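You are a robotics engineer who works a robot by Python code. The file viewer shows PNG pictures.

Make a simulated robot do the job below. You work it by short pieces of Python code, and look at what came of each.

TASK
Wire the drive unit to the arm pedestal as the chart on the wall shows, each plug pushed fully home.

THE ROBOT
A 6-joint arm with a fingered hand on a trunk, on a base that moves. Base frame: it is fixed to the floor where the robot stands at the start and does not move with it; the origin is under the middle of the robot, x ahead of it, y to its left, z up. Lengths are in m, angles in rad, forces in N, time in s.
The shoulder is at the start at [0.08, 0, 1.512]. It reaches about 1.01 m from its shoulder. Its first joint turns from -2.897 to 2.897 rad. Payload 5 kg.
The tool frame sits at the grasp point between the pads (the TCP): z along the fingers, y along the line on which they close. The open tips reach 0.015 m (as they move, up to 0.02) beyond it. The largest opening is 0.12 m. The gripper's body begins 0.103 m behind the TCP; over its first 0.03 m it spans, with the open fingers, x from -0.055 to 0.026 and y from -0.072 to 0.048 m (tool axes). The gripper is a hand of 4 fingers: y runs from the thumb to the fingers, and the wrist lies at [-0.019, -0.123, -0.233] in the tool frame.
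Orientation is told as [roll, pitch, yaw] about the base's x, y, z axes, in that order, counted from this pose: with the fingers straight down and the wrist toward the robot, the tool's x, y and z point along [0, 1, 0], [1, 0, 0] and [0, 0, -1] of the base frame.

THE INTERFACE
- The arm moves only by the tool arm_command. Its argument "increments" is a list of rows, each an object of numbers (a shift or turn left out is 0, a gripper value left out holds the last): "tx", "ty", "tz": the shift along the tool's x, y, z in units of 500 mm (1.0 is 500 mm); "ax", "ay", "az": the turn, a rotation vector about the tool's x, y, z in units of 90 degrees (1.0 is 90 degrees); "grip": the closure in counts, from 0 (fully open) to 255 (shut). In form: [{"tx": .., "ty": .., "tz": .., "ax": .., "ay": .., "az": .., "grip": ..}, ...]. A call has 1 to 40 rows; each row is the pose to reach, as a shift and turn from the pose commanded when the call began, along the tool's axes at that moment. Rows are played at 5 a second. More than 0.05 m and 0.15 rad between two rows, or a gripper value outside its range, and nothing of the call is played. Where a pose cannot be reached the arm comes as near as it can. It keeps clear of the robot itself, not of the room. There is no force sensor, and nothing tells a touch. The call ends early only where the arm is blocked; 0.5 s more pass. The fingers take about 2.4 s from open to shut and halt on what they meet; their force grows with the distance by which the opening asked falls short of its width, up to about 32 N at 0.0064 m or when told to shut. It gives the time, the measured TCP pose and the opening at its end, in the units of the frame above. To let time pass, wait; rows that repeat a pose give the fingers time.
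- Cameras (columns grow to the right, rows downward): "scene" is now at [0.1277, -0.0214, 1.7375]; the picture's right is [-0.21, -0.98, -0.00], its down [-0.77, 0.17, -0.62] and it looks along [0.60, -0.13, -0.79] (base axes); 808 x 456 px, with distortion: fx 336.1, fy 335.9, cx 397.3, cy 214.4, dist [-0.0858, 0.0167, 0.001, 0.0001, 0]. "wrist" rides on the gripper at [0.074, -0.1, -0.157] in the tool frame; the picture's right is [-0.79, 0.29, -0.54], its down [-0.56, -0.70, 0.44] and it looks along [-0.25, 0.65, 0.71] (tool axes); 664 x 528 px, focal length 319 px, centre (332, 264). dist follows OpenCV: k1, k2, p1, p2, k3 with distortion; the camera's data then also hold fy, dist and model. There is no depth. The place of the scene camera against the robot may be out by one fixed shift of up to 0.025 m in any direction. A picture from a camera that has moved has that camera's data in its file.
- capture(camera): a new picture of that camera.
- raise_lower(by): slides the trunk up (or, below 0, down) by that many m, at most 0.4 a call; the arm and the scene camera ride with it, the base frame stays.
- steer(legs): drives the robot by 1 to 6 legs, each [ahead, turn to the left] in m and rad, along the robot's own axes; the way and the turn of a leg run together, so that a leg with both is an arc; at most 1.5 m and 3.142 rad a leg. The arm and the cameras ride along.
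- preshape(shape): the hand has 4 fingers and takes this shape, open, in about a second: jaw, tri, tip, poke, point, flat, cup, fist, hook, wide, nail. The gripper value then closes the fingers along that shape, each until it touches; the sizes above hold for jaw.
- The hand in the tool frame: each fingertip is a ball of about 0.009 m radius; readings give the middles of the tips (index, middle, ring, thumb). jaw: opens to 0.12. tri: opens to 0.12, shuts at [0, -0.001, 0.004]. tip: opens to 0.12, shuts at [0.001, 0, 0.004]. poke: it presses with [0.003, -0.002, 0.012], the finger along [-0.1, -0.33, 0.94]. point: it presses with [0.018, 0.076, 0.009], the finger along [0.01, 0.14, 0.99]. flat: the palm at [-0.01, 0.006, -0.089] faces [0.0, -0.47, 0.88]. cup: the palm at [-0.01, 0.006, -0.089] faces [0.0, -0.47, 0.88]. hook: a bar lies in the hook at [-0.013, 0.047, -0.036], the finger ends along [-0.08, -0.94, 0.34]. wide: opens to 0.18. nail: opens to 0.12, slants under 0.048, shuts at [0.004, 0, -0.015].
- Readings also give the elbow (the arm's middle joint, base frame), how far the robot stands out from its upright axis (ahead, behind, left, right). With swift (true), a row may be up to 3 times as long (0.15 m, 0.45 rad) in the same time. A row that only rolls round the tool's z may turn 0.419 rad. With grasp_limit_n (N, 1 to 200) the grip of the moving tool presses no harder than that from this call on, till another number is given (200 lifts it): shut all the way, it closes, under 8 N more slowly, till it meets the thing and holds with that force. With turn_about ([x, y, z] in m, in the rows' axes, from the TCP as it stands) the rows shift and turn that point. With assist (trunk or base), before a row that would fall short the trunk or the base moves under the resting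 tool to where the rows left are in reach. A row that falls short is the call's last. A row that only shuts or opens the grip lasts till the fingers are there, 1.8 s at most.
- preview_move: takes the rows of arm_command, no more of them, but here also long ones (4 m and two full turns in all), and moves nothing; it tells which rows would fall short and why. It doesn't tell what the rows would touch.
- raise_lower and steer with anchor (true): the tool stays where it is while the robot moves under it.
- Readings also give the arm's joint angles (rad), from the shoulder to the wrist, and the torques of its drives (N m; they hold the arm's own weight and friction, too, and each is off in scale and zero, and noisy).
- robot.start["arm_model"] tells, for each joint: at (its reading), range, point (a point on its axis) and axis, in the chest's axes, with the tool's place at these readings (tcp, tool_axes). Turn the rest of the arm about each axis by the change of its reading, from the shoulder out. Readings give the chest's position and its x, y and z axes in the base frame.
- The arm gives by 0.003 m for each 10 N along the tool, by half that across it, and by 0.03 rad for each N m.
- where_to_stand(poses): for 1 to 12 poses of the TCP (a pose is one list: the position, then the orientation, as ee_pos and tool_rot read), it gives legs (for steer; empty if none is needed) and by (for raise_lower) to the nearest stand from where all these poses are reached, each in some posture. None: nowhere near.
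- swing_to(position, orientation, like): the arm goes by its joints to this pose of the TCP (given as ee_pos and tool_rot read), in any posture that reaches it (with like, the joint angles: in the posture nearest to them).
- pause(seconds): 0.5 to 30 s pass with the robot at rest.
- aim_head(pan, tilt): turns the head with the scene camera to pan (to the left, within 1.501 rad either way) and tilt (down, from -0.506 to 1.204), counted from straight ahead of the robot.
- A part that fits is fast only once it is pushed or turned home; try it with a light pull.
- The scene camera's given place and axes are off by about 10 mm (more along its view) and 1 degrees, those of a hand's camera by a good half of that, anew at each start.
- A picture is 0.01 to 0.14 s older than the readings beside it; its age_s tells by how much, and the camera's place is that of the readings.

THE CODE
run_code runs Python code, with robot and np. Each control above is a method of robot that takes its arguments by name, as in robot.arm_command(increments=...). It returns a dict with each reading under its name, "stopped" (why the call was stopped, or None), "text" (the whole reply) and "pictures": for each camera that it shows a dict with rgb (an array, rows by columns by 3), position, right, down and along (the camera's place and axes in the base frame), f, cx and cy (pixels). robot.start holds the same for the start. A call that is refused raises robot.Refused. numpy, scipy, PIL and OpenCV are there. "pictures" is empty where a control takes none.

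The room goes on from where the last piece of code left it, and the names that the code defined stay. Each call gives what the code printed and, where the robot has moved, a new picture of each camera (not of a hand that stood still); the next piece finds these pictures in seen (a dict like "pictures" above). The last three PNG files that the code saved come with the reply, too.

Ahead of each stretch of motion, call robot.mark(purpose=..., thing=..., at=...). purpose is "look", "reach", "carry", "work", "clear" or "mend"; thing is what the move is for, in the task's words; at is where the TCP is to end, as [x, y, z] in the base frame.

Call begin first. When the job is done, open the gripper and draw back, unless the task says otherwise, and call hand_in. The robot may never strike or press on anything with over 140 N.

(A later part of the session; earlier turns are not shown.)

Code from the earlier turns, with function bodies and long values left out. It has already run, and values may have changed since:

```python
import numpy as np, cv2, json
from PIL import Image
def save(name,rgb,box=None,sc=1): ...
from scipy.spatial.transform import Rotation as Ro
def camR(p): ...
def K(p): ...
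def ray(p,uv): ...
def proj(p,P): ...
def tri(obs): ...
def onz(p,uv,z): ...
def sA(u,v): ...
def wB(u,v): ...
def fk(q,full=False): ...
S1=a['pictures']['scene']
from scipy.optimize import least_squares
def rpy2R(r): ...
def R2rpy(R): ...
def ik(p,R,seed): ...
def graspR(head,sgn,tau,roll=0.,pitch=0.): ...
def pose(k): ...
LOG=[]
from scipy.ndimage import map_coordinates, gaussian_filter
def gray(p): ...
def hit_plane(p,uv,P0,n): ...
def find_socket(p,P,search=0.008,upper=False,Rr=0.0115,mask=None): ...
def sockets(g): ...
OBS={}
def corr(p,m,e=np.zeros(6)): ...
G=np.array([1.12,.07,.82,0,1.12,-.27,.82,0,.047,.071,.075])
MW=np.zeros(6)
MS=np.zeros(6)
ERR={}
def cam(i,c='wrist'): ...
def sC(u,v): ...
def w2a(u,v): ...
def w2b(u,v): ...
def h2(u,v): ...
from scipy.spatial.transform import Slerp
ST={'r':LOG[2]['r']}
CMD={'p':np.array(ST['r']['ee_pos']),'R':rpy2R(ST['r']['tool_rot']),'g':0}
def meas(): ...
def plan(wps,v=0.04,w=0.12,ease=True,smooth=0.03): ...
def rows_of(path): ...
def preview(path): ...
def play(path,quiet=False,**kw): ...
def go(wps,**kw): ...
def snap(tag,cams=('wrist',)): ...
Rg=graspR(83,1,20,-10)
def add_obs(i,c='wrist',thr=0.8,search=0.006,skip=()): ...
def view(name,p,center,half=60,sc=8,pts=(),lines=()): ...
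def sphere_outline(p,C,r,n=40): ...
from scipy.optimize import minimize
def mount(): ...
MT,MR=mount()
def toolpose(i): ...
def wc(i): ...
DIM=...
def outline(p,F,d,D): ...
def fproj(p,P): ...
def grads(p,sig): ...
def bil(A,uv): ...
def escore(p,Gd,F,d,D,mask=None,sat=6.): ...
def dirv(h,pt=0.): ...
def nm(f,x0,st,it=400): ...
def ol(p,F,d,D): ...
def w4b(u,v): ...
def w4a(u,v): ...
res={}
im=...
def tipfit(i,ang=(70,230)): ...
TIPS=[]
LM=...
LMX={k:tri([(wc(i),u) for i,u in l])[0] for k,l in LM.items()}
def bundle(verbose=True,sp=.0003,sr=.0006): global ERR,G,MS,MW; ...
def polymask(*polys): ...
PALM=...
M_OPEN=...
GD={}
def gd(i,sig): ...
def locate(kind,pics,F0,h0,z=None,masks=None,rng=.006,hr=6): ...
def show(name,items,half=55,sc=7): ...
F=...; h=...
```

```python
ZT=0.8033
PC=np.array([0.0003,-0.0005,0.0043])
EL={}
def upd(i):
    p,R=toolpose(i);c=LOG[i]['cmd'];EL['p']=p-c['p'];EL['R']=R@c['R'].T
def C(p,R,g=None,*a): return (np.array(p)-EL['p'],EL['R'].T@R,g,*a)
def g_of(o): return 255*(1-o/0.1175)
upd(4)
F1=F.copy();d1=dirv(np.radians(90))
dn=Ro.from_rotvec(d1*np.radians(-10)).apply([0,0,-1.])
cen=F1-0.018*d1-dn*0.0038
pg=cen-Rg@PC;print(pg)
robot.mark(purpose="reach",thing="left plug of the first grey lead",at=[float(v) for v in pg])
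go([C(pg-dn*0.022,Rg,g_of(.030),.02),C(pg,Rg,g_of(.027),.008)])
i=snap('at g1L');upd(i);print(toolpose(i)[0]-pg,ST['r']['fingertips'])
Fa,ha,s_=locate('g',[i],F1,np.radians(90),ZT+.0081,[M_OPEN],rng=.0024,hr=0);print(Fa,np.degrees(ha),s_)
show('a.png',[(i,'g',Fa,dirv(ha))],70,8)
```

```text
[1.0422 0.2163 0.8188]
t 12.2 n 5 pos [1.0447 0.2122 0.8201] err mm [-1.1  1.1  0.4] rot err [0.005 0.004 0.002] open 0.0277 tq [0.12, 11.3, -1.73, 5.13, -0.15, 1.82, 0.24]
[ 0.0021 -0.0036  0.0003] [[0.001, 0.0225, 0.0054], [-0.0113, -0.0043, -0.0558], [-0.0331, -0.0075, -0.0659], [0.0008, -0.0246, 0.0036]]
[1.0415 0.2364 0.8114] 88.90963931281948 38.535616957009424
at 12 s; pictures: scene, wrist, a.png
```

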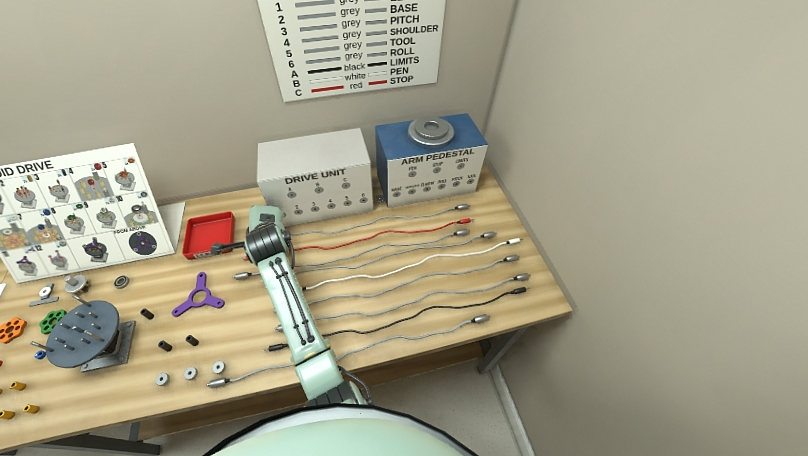

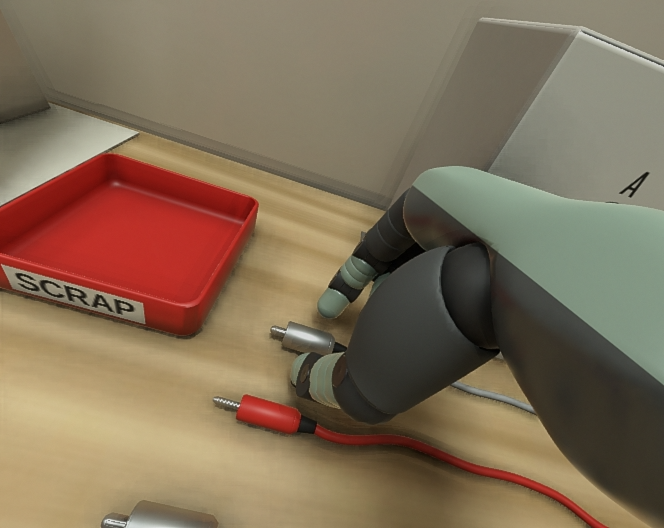

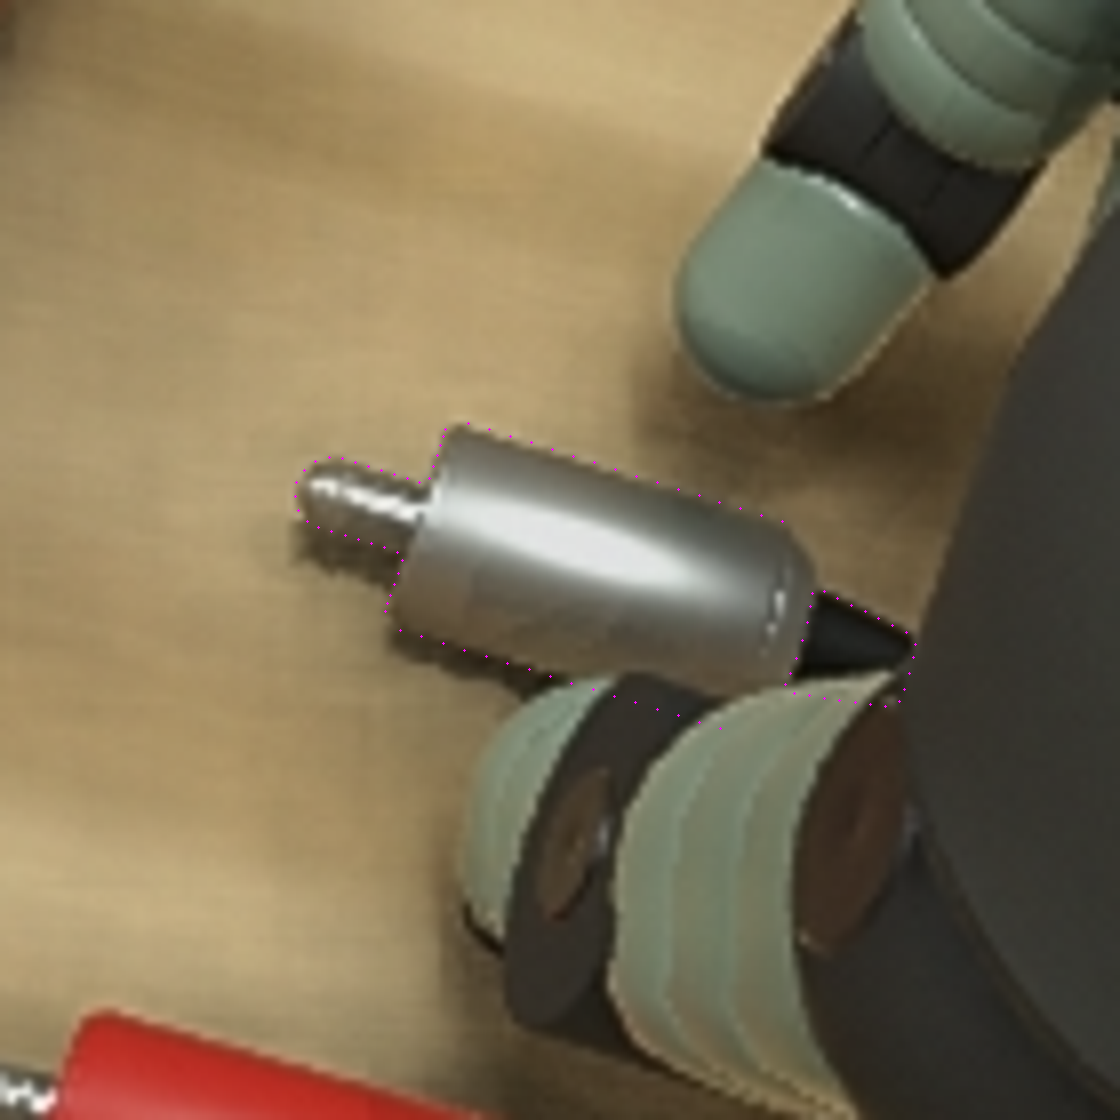

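```python
j=snap('at g1L b');print(toolpose(j)[0]-toolpose(i)[0])
M_27=polymask(PALM,[(289,378),(292,360),(302,353),(312,353),(322,356),(333,353),(346,352),(345,412),(310,405),(295,396)],[(317,307),(323,292),(343,264),(356,253),(378,270),(350,302),(340,316),(328,319)])
for pics,ms in (([3,j],[None,M_27]),([4,j],[M_OPEN,M_27])):
  for k,kind,F0 in (('r','c',[.994,.2475,.8085]),('g1','g',[1.0425,.236,.811])):
    F,h,s_=locate(kind,pics,np.array(F0),np.radians(90),None,ms,rng=.0024,hr=0);print(pics,k,F,np.degrees(h),s_,F[2]-DIM[kind]['rb'])
ft,u0,x,r0,sc=tipfit(j);print(ft,u0,x,r0,sc)
p,R=toolpose(j);print(p+np.array(LOG[j]['r']['fingertips'])@R.T)
```

```text
[0. 0. 0.]
[3, 6] r [0.9938 0.2473 0.8092] 88.44770578762643 110.2127994323843 0.8035020287680981
[3, 6] g1 [1.0425 0.2363 0.8105] 88.79240959671705 76.80578855477643 0.8023625422148948
[4, 6] r [0.9936 0.2472 0.8083] 89.09254402174848 114.3730775227207 0.8025948782236446
[4, 6] g1 [1.0425 0.236  0.81  ] 89.28481025621595 68.05181502653423 0.8018598962857895
[0.001  0.0225 0.0054] [330.0746 305.9366] [329.2756 305.3503  12.4806] 12.26072828790028 22.013200724740038
[[1.0674 0.2126 0.8184]
 [1.028  0.1846 0.866 ]
 [1.0215 0.1613 0.8673]
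 [1.021  0.2177 0.8118]]
at 12 s; pictures: none, as the robot has not moved
```

```python
ZT=0.8025
upd(j);F1=np.array([1.0425,.2362,.8106])
cen=F1-0.019*d1-dn*0.003;pg=cen-Rg@PC
a=C(pg,Rg)
play([(a[0]+np.array([0,0,.0006]),a[1],g_of(.023)),(a[0],a[1],g_of(.019)),(a[0],a[1],255)])
i=snap('closed g1L');upd(i);print(toolpose(i)[0]-pg,ST['r']['fingertips'])
M_G=polymask(PALM,[(293,368),(297,352),(306,346),(318,346),(326,350),(336,349),(347,348),(345,408),(312,400),(298,390)],[(316,312),(322,297),(341,268),(356,253),(378,270),(348,308),(338,321),(326,324)])
Fa,ha,s_=locate('g',[i],F1,np.radians(88),ZT+.0081,[M_G],rng=.0036,hr=6);print(Fa,np.degrees(ha),s_)
show('a.png',[(i,'g',Fa,dirv(ha))],60,9)
p,R=toolpose(i);print('in tool',R.T@(Fa-p),R.T@dirv(ha))
```

```text
t 13.6 n 3 pos [1.0427 0.2155 0.8211] err mm [-0.4  1.6  3. ] rot err [ 0.004 -0.002  0.005] open 0.0131 tq [1.07, 9.9, -2.35, 3.32, -0.53, 0.83, 0.15]
[ 0.0006 -0.0001  0.0054] [[0.0035, 0.0095, 0.0022], [-0.0108, -0.0036, -0.0609], [-0.0329, -0.007, -0.0714], [0.0004, -0.005, 0.0007]]
[1.0377 0.2355 0.8106] 89.72831691008756 28.430526067134366
in tool [ 0.0145 -0.009   0.0169] [ 0.94   -0.1135  0.3218]
at 14 s; pictures: scene, wrist, a.png
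```

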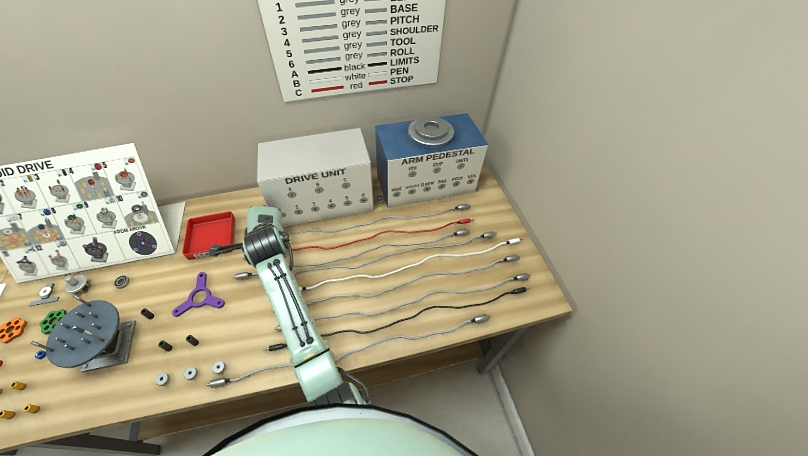

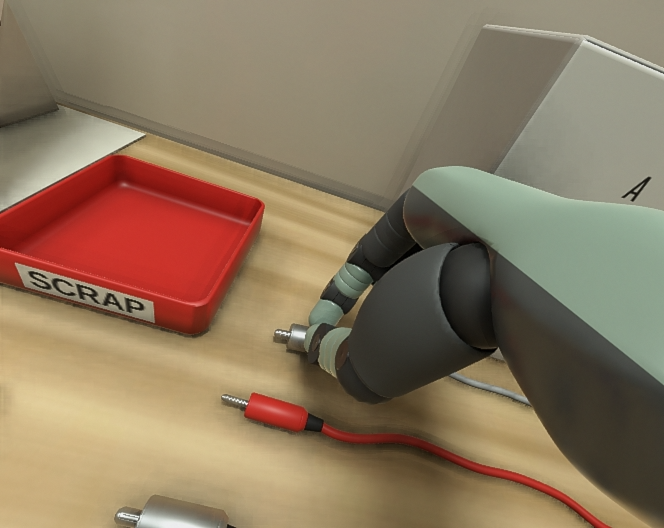

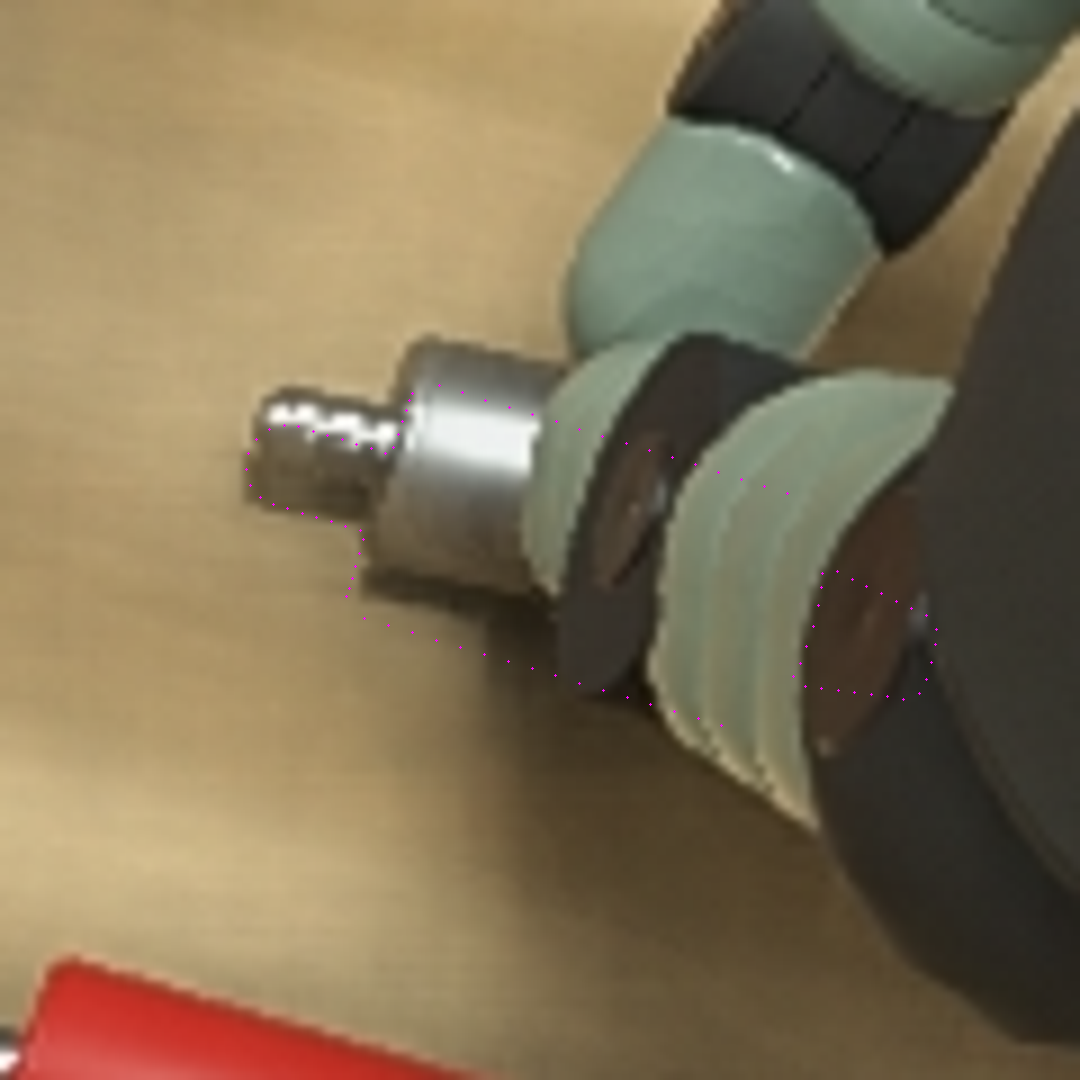

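```python
print(ST['text'])
j=snap('closed b');print(toolpose(j)[0]-toolpose(i)[0])
M_C=polymask(PALM,[(305,342),(306,333),(311,326),(322,321),(333,325),(352,326),(350,395),(335,379),(320,365),(308,361),(308,350)],[(309,317),(313,306),(335,275),(350,253),(378,270),(345,312),(336,325),(312,325)])
Fa,ha,s_=locate('g',[j],np.array([1.042,.236,.81]),np.radians(88),ZT+.0081,[M_C],rng=.0024,hr=6);print(Fa,np.degrees(ha),s_)
show('a.png',[(j,'g',Fa,dirv(ha))],60,9)
p,R=toolpose(j);tp=p+np.array(LOG[j]['r']['fingertips'])@R.T;print(tp)
for k in (0,3):
    v=tp[k]-Fa;d=dirv(ha);print(v@d,v-(v@d)*d,np.linalg.norm(v-(v@d)*d))
print(locate('c',[j],np.array([.9937,.2472,.808]),np.radians(89),ZT+.0057,[M_C],rng=.0024,hr=0))
```

```text
t: 13.6
ee_pos: [1.0427, 0.2155, 0.8211]
tool_rot: [0.351, -0.183, -0.117]
opening: 0.0131
shape: tip
fingertips: [[0.0035, 0.0095, 0.0022], [-0.0108, -0.0036, -0.0609], [-0.0329, -0.007, -0.0714], [0.0004, -0.005, 0.0007]]
joint angles: [-0.286, 0.25, 0.0, 1.642, -0.045, -1.0, 0.504]
joint torques: [1.07, 9.9, -2.35, 3.32, -0.53, 0.83, 0.15]
elbow: [0.5534, 0.0397, 0.9358]
joints allow a turn about the tool's z of: [2.618, -2.793]
trunk travel left (down, up): [-0.601, 0.239]
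robot x, y, heading: [0.3426, -0.0005, 0.005]
stands out: [0.743, 0.296, 0.338, 0.338]
chest position: [0.3388, -0.0, 1.3224]
chest axes: [[1.0, 0.0049, 0.001], [-0.0049, 1.0, 0.0002], [-0.001, -0.0002, 1.0]]
head pan, tilt: [-0.215, 0.906]
[0. 0. 0.]
[1.0419 0.2358 0.8106] 96.29933812576297 27.670012305285244
[[1.0521 0.2182 0.8238]
 [1.0252 0.1861 0.8748]
 [1.0185 0.1624 0.8764]
 [1.0374 0.2166 0.8215]]
-0.018583642823657213 [0.0081 0.0009 0.0132] 0.015505503640393891
-0.01865004933892422 [-0.0065 -0.0007  0.0109] 0.012693515767573374
(array([0.9948, 0.2461, 0.8082]), np.float64(1.555940555528336), np.float64(59.56122762339382))
at 14 s; pictures: a.png
```

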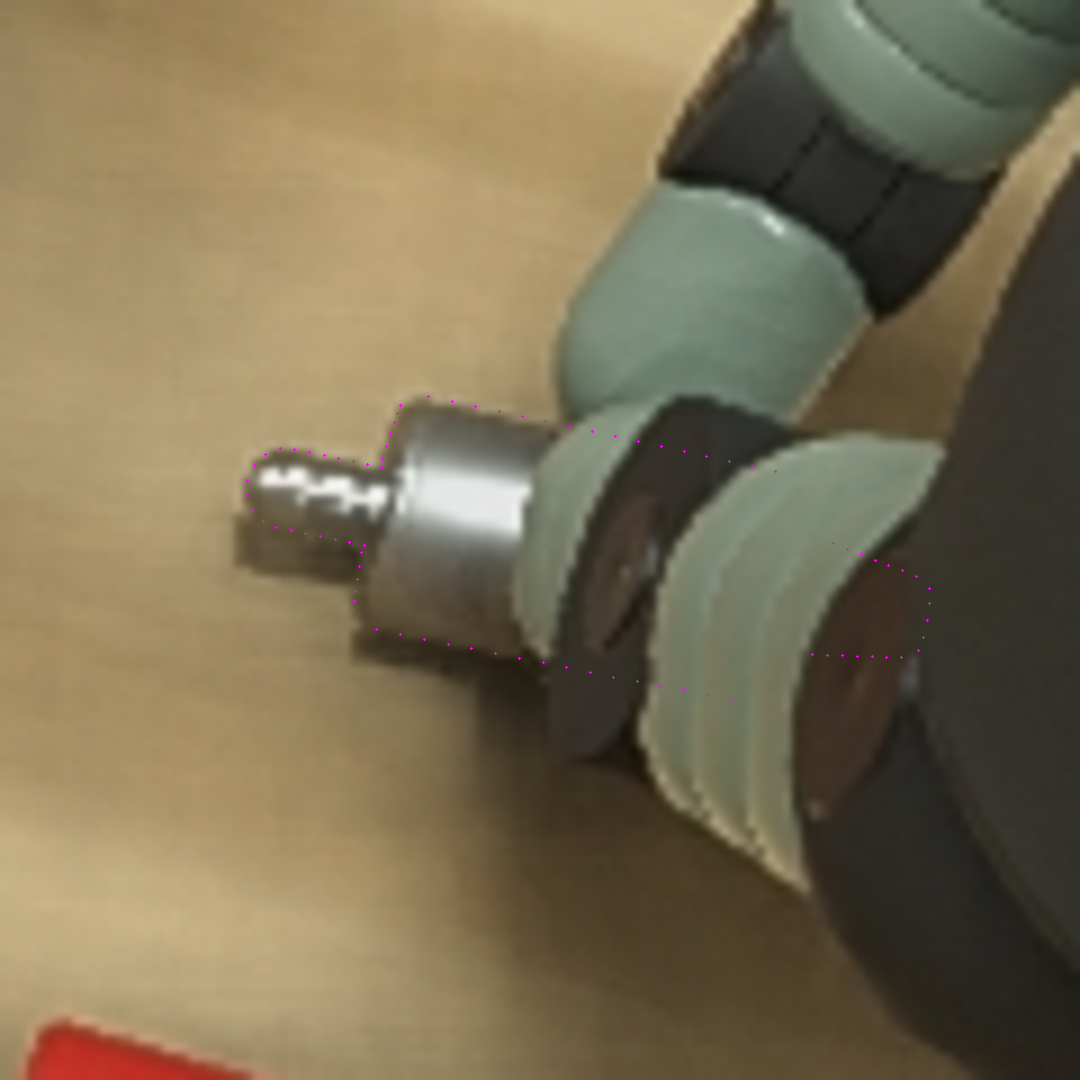

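```python
robot.mark(purpose="mend",thing="left plug of the first grey lead",at=[1.0425,0.217,0.812])
EL['p']=np.array([-.001,.0013,0.]);EL['R']=Ro.from_rotvec([.003,.003,.003]).as_matrix()
Rg=graspR(81,1,20,-3)
F1=np.array([1.0422,.236,.8106]);cen=F1-0.018*dirv(np.radians(92));cen[2]=ZT+.009-.0035
pg=cen-Rg@PC
p0,R0_=CMD['p'].copy(),CMD['R'].copy()
up=C(pg+[0,0,.014],Rg);a=C(pg,Rg)
sl=Slerp([0,1],Ro.from_matrix([R0_,up[1]]))
play([(p0+[0,0,.004],R0_,g_of(.014)),(up[0]+[0,0,.002],sl(.5).as_matrix(),g_of(.024)),(up[0],up[1],g_of(.029)),(a[0]+[0,0,.009],a[1],g_of(.029)),(a[0]+[0,0,.004],a[1],g_of(.029)),(a[0]+[0,0,.001],a[1],g_of(.029)),(a[0],a[1],g_of(.029))])
i=snap('at g1L 2');p,R=toolpose(i);print(p-pg,Ro.from_matrix(R@Rg.T).as_rotvec(),ST['r']['chest position'],ST['r']['chest axes'])
print(p+np.array(ST['r']['fingertips'])@R.T)
Fa,ha,s_=locate('g',[i],F1,np.radians(92),ZT+.0081,[M_27],rng=.0036,hr=6);print(Fa,np.degrees(ha),s_)
print(locate('c',[i],np.array([.9937,.2472,.808]),np.radians(89),ZT+.0057,[M_27],rng=.0024,hr=0))
show('a.png',[(i,'g',Fa,dirv(ha))],70,8)
```

```text
t 15.5 n 7 pos [1.0421 0.2168 0.8174] err mm [-1.7  1.9  5.4] rot err [0.004 0.001 0.005] open 0.0312 tq [0.51, 9.81, -1.58, 2.36, -0.23, 0.78, 0.09]
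[-0.0014  0.0013  0.005 ] [-0.0001 -0.0012  0.0004] [0.3384, -0.0005, 1.3225] [[1.0, 0.0047, 0.0013], [-0.0047, 1.0, 0.0007], [-0.0013, -0.0007, 1.0]]
[[1.0648 0.2168 0.8138]
 [1.0306 0.1889 0.8646]
 [1.0223 0.1663 0.8671]
 [1.0173 0.2222 0.8128]]
[1.0431 0.2371 0.8106] 92.70678241078383 34.85181934238116
(array([0.9931, 0.2473, 0.8082]), np.float64(1.5550781680504229), np.float64(57.5566799307449))
at 16 s; pictures: scene, wrist, a.png
```

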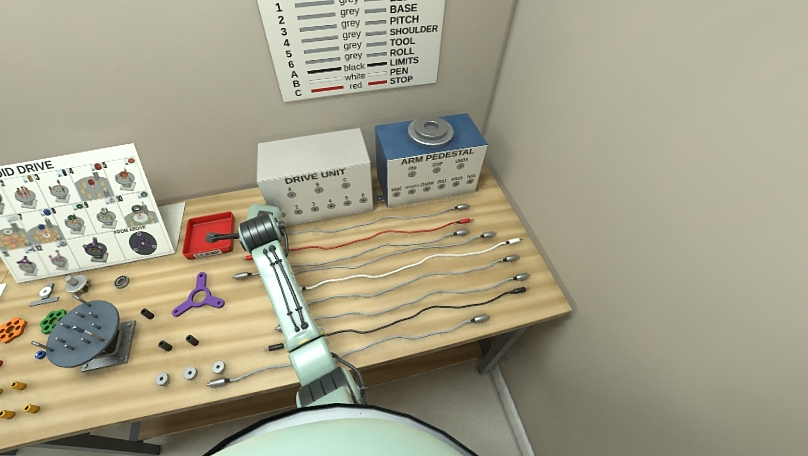

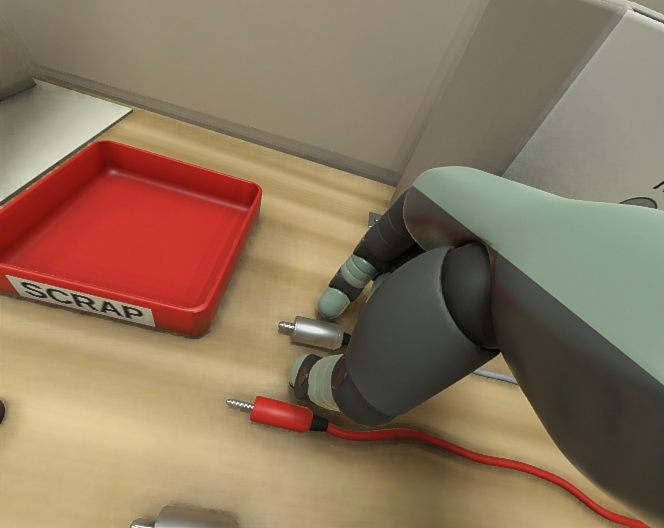

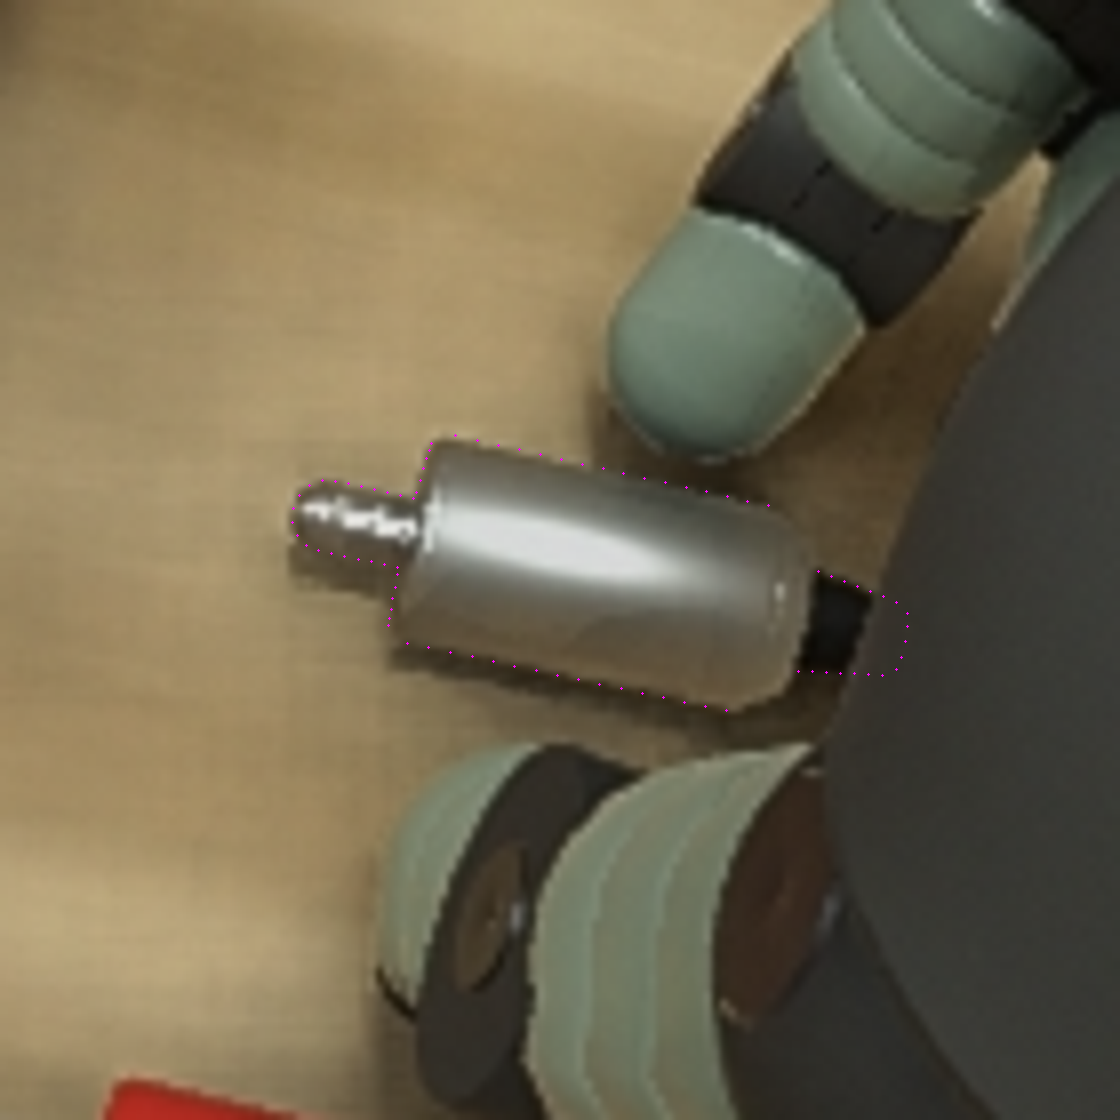

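```python
robot.mark(purpose="mend",thing="left plug of the first grey lead",at=[1.044,0.217,0.817])
p0,R0_=CMD['p']+[.002,-.0003,.001],CMD['R'].copy()
play([(p0,R0_,g_of(.022)),(p0,R0_,255)],grasp_limit_n=10)
i=snap('closed 2');p,R=toolpose(i);print(p,ST['r']['fingertips'],ST['r']['chest position'])
tp=p+np.array(ST['r']['fingertips'])@R.T;print(tp)
Fa,ha,s_=locate('g',[i],np.array([1.043,.237,.81]),np.radians(88),ZT+.0081,[M_G],rng=.0024,hr=6);print(Fa,np.degrees(ha),s_)
show('a.png',[(i,'g',Fa,dirv(ha))],60,9)
```

```text
t 16.8 n 2 pos [1.0444 0.2168 0.8154] err mm [-1.4  2.2  2.4] rot err [ 0.001 -0.013  0.   ] open 0.019 tq [1.81, 11.45, -1.76, 3.82, -0.66, 1.64, 0.21]
[1.0445 0.2183 0.8147] [[0.0015, 0.0138, 0.0029], [-0.0114, -0.0038, -0.0657], [-0.0331, -0.0064, -0.0744], [0.0017, -0.0142, 0.0022]] [0.3388, 0.0003, 1.3224]
[[1.0586 0.2184 0.8134]
 [1.0316 0.1868 0.8721]
 [1.0253 0.1641 0.8727]
 [1.0309 0.2228 0.8122]]
[1.0407 0.2376 0.8106] 84.09761409818 31.2536129393777
at 17 s; pictures: scene, wrist, a.png
```

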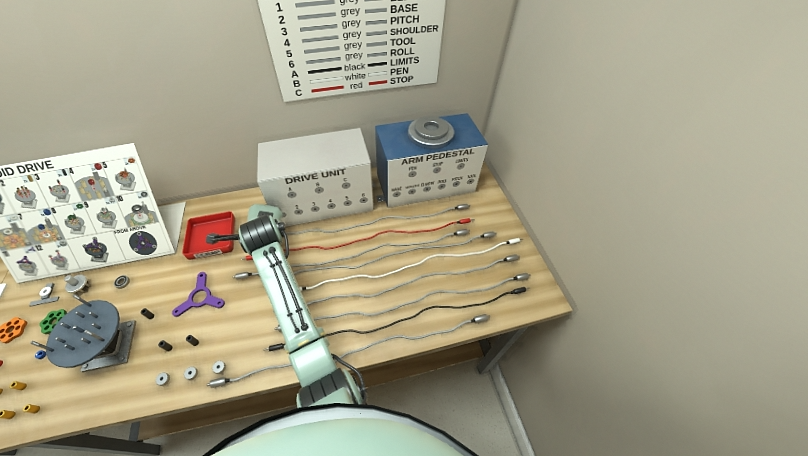

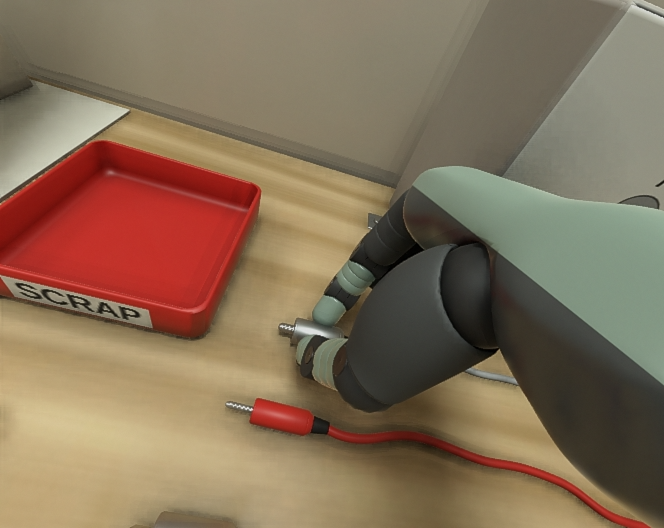

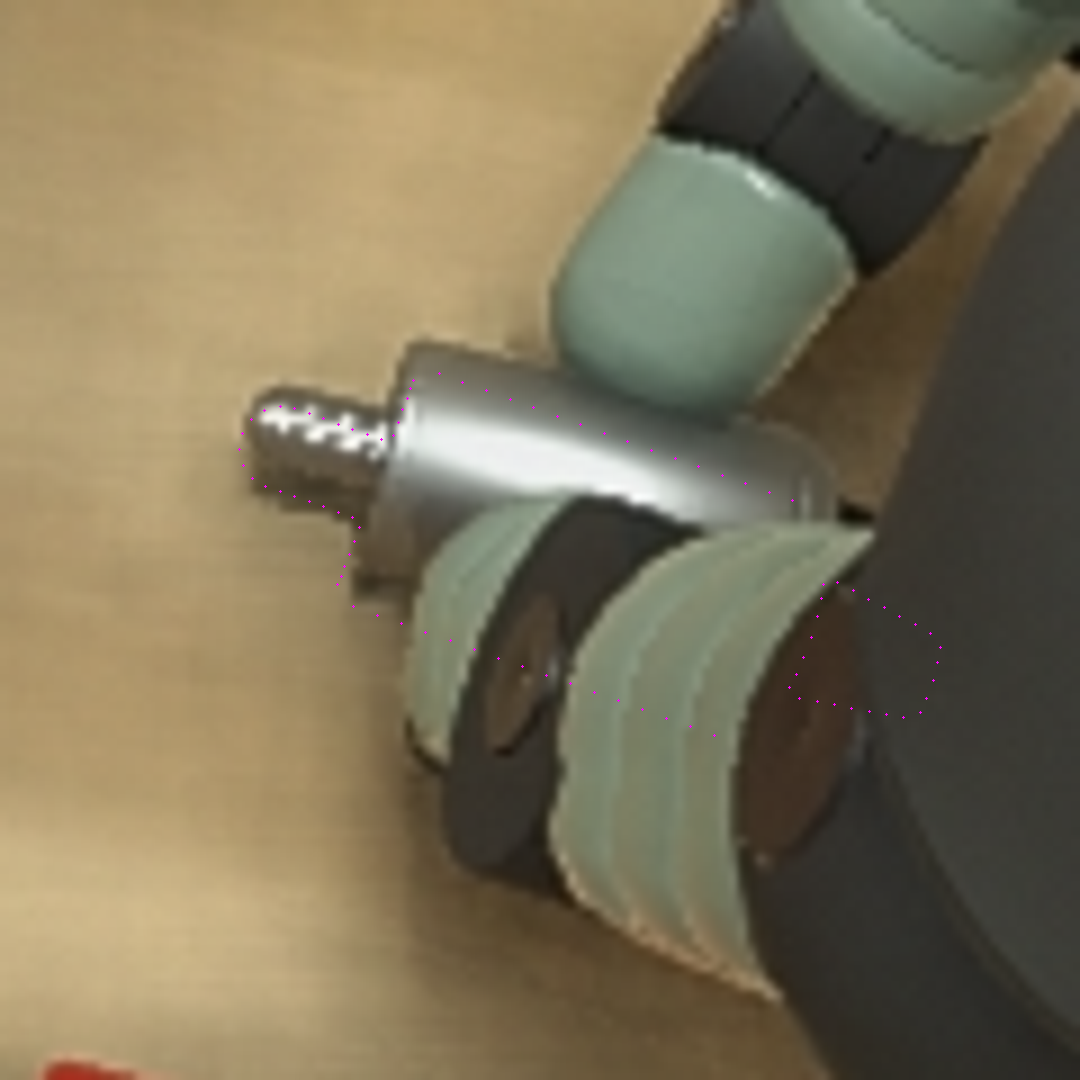

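```python
def fixview(i,box=(255,280,375,400),sc=9,lines=(),pts=()):
    return view(None,wc(i),((box[0]+box[2])/2,(box[1]+box[3])/2),(box[2]-box[0])//2,sc,pts=pts,lines=lines)
def handmask(i):
    rgb=np.asarray(LOG[i]['wrist']['rgb']).astype(np.float32);rgb=gaussian_filter(rgb,(.7,.7,0))
    p,R=toolpose(i);c=wc(i);ft=np.array(LOG[i]['r']['fingertips']);ut=fproj(c,(p+R@ft[3])[None])[0];ui=fproj(c,(p+R@ft[0])[None])[0]
    return ut,ui
print(fproj(wc(i),(Fa-.012*dirv(ha))[None])[0],handmask(i),handmask(i-1),handmask(4),handmask(8))
i_closed=i
robot.mark(purpose="carry",thing="left plug of the first grey lead",at=[1.05,0.096,0.86])
p0,R0_=CMD['p'].copy(),CMD['R'].copy()
play([(p0+[-.001,0,.008],R0_,255),(p0+[-.005,0,.018],R0_,255),(p0+[-.012,-.001,.03],R0_,255),(p0+[-.016,-.001,.036],R0_,255)])
i=snap('lifted');print(ST['r']['fingertips'],toolpose(i)[0]-CMD['p'],handmask(i))
Image.fromarray(np.hstack([fixview(i_closed,sc=7),fixview(i,sc=7)])).save('a.png')
```

```text
[310.8956 339.6676] (array([313.7028, 352.2418]), array([327.6214, 314.6656])) (array([309.5293, 370.6508]), array([330.1787, 305.2052])) (array([306.4662, 374.6267]), array([332.6748, 301.4574])) (array([321.7056, 339.3175]), array([323.7013, 318.0429]))
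t 18.1 n 4 pos [1.0298 0.2162 0.8485] err mm [-0.   2.6 -0.5] rot err [ 0.001 -0.003  0.002] open 0.0007 tq [1.02, 12.63, -1.47, 5.73, 0.04, 1.87, 0.2]
[[0.002, 0.0097, 0.0047], [-0.0108, -0.0039, -0.0555], [-0.0331, -0.0075, -0.0661], [-0.0005, -0.009, 0.0026]] [-0.0011  0.0019  0.0004] (array([319.143 , 346.6396]), array([323.5714, 320.2986]))
at 18 s; pictures: scene, wrist, a.png
```

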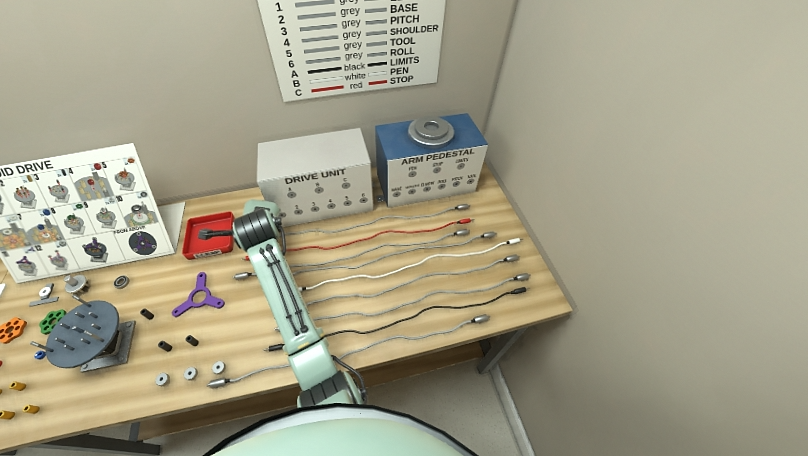

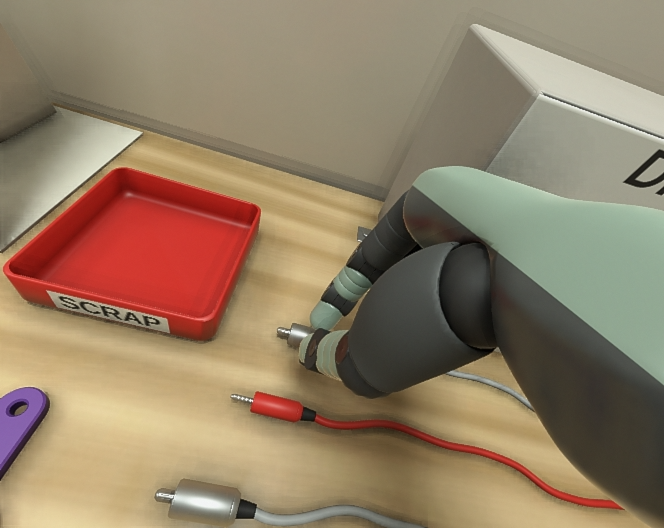

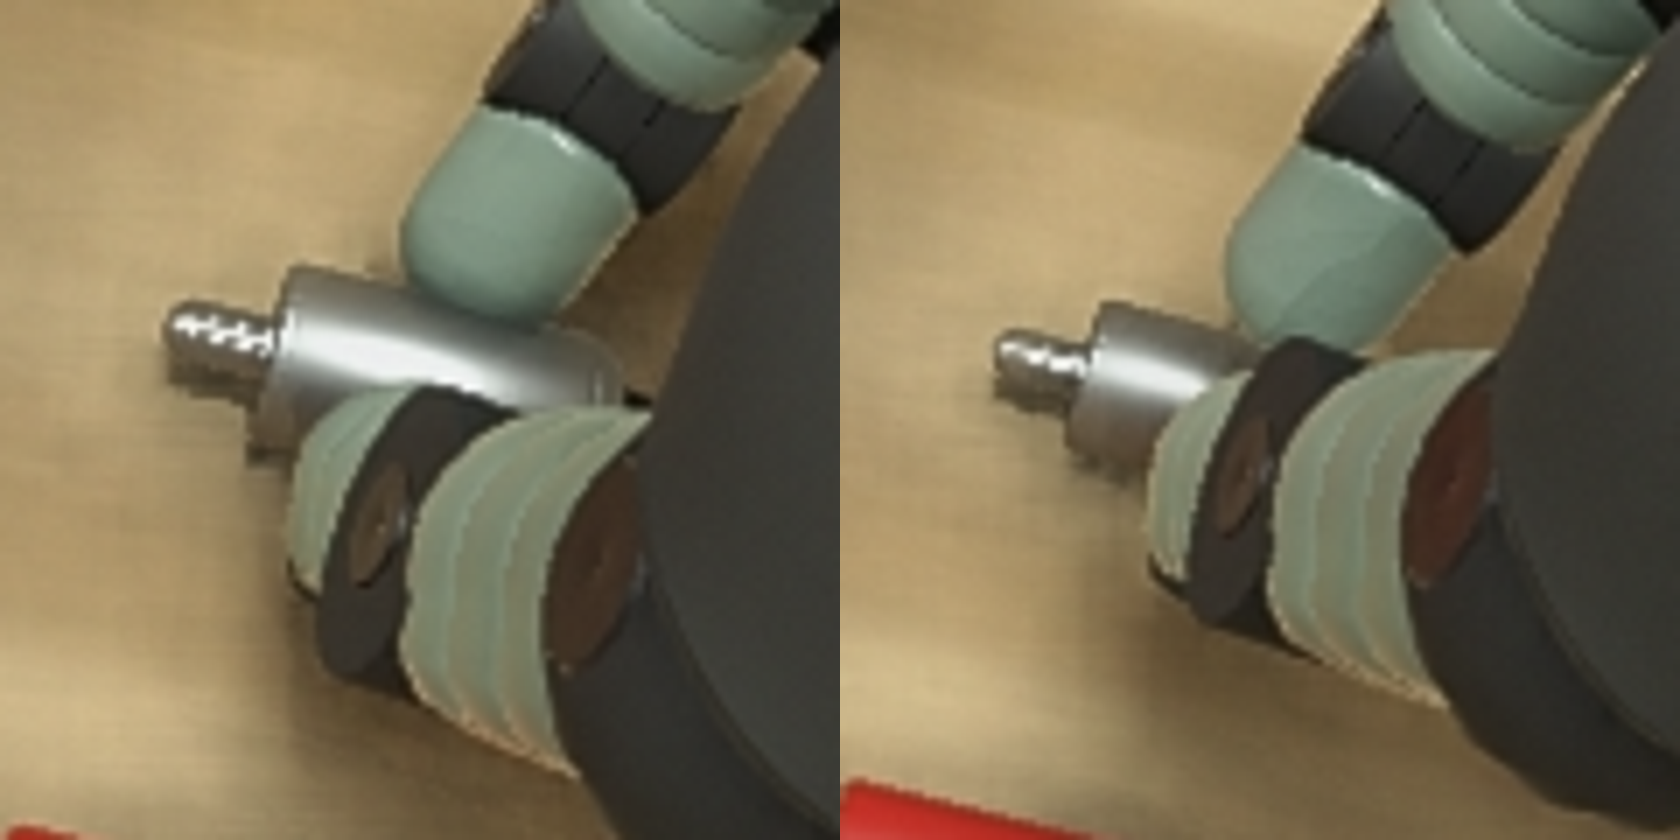

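```python
LOG[0]['r']['fingertips']=[[0.0004, 0.0643, 0.0055], [-0.0126, -0.0036, -0.0502], [-0.0335, -0.0079, -0.0634], [0.0006, -0.0704, 0.003]]
ims=[]
for ii in (2,):
    p,R=toolpose(ii);ft=np.array(LOG[ii]['r']['fingertips']);c=wc(ii)
    for j in (0,3):
        u=fproj(c,(p+R@ft[j])[None])[0];print(u)
        ims.append(view(None,c,u,40,9,pts=[u],lines=[sphere_outline(c,p+R@ft[j],.009,80)]))
Image.fromarray(np.hstack(ims)).save('a.png')
ims=[]
for ii in (9,10,11):
    p,R=toolpose(ii);ft=np.array(LOG[ii]['r']['fingertips']);c=wc(ii);print(ii,LOG[ii]['tag'])
    ims.append(view(None,c,(320,340),55,5,lines=[sphere_outline(c,p+R@ft[j],.009,60) for j in (0,3)]))
Image.fromarray(np.hstack(ims)).save('b.png')
save('c.png',S1['rgb'],(465,175,525,265),11)
```

```text
[346.8567 263.3388]
[275.6241 458.231 ]
9 at g1L 2
10 closed 2
11 lifted
at 18 s; pictures: a.png, b.png, c.png
```

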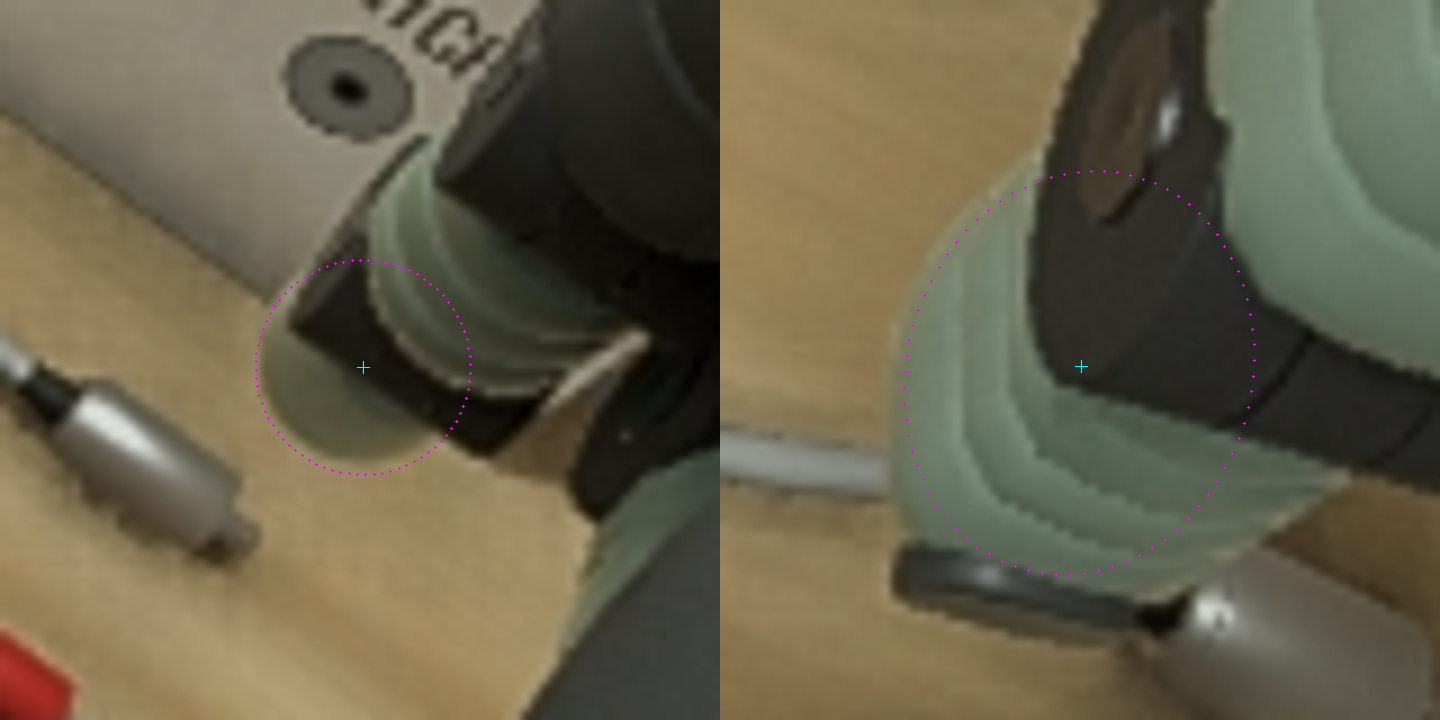

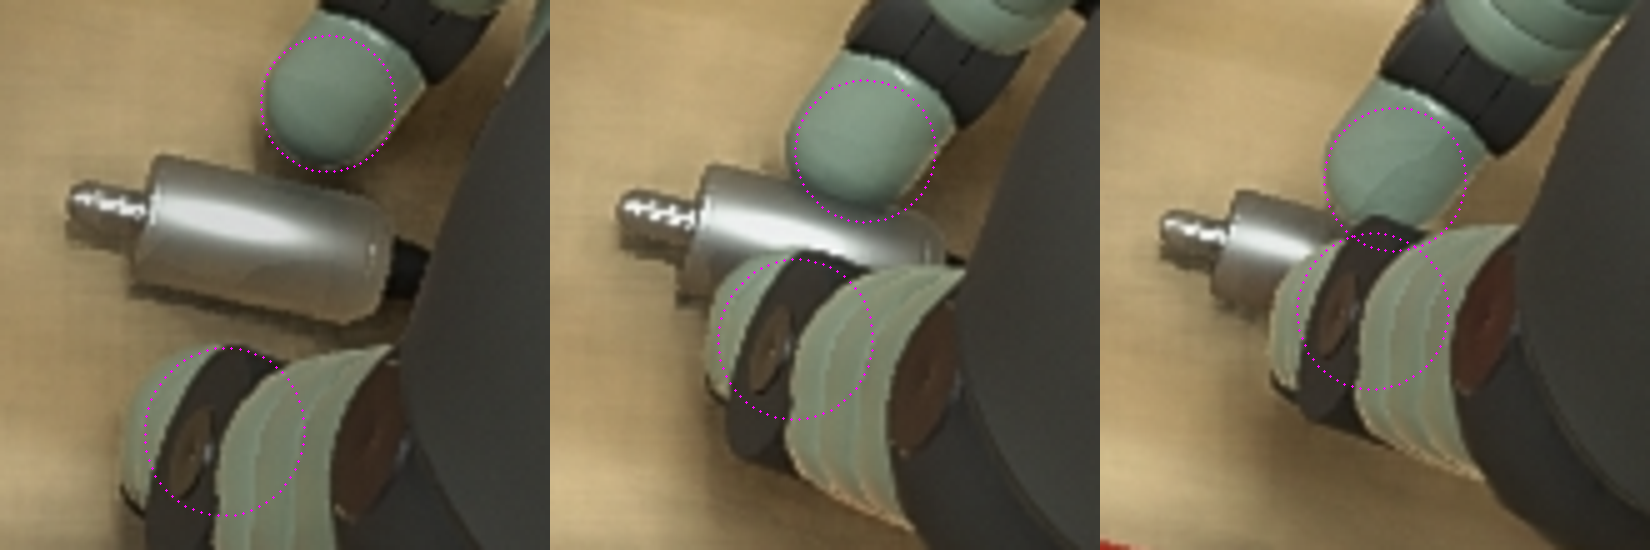

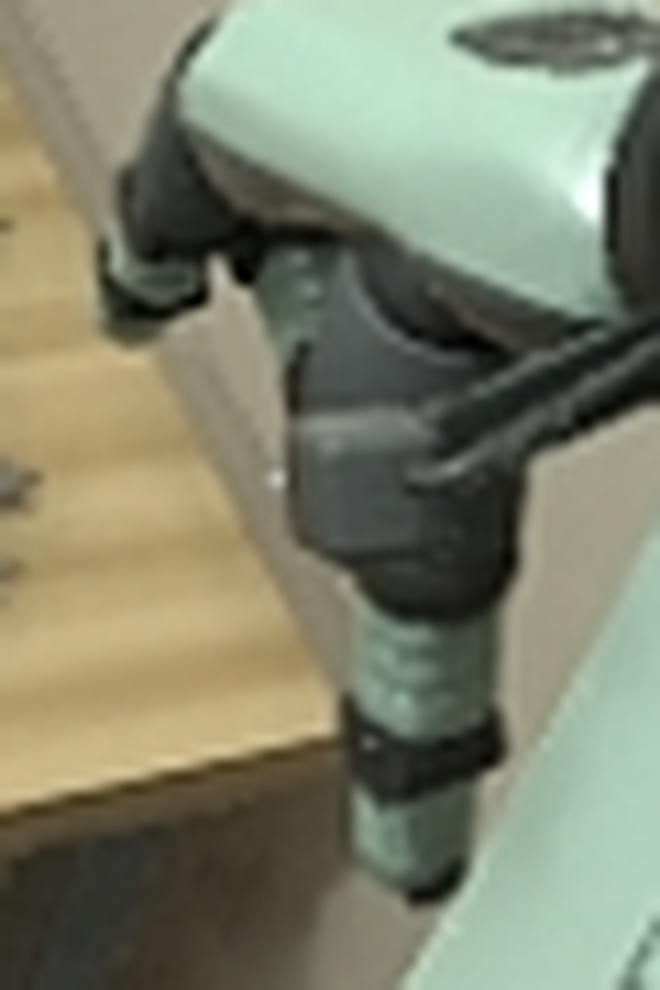

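```python
print(LOG[9]['r']['fingertips'])
robot.mark(purpose="mend",thing="left plug of the first grey lead",at=[1.043,0.217,0.80])
r=robot.preshape(shape="nail");print(r['text']);CMD['g']=0
Rg=graspR(82,1,12,-3)
go([(CMD['p']+[.008,.002,-.004],EL['R'].T@Rg,g_of(.028))])
i=snap('nail open',('wrist','scene'));print(ST['r']['fingertips']);p,R=toolpose(i);print(p-CMD['p'])
Image.fromarray(view(None,wc(i),(340,330),110,5,lines=[sphere_outline(wc(i),p+R@np.array(ST['r']['fingertips'][j]),.009,60) for j in (0,3)])).save('a.png')
```

```text
[[0.0012, 0.0229, 0.0052], [-0.0118, -0.0037, -0.0552], [-0.0331, -0.0082, -0.0659], [-0.0002, -0.0248, 0.003]]
t: 19.0
ee_pos: [1.0298, 0.2161, 0.8486]
tool_rot: [0.348, -0.057, -0.158]
opening: 0.1106
shape: nail
fingertips: [[-0.0004, 0.0622, 0.0047], [-0.0108, -0.0039, -0.0555], [-0.0331, -0.0075, -0.0661], [-0.0002, -0.0659, 0.0029]]
joint angles: [-0.286, 0.3, 0.0, 1.71, -0.035, -1.237, 0.555]
joint torques: [0.65, 12.79, -2.46, 6.06, 0.02, 2.12, 0.3]
elbow: [0.5736, 0.0466, 0.945]
trunk travel left (down, up): [-0.601, 0.239]
robot x, y, heading: [0.3426, -0.0005, 0.005]
stands out: [0.766, 0.296, 0.338, 0.338]
chest position: [0.3404, 0.0015, 1.3221]
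chest axes: [[1.0, 0.0048, -0.0001], [-0.0048, 1.0, -0.0001], [0.0001, 0.0001, 1.0]]
head pan, tilt: [-0.215, 0.906]
t 21.4 n 9 pos [1.0377 0.2168 0.8429] err mm [-0.1  1.2 -2.1] rot err [0.    0.002 0.001] open 0.0364 tq [-0.18, 13.16, -1.77, 5.73, -0.36, 1.95, 0.26]
[[0.0044, 0.0237, -0.0155], [-0.0125, -0.0038, -0.0557], [-0.0331, -0.0075, -0.0661], [0.0017, -0.0295, -0.0167]]
[-0.0002  0.0023 -0.0015]
at 22 s; pictures: scene, wrist, a.png
```

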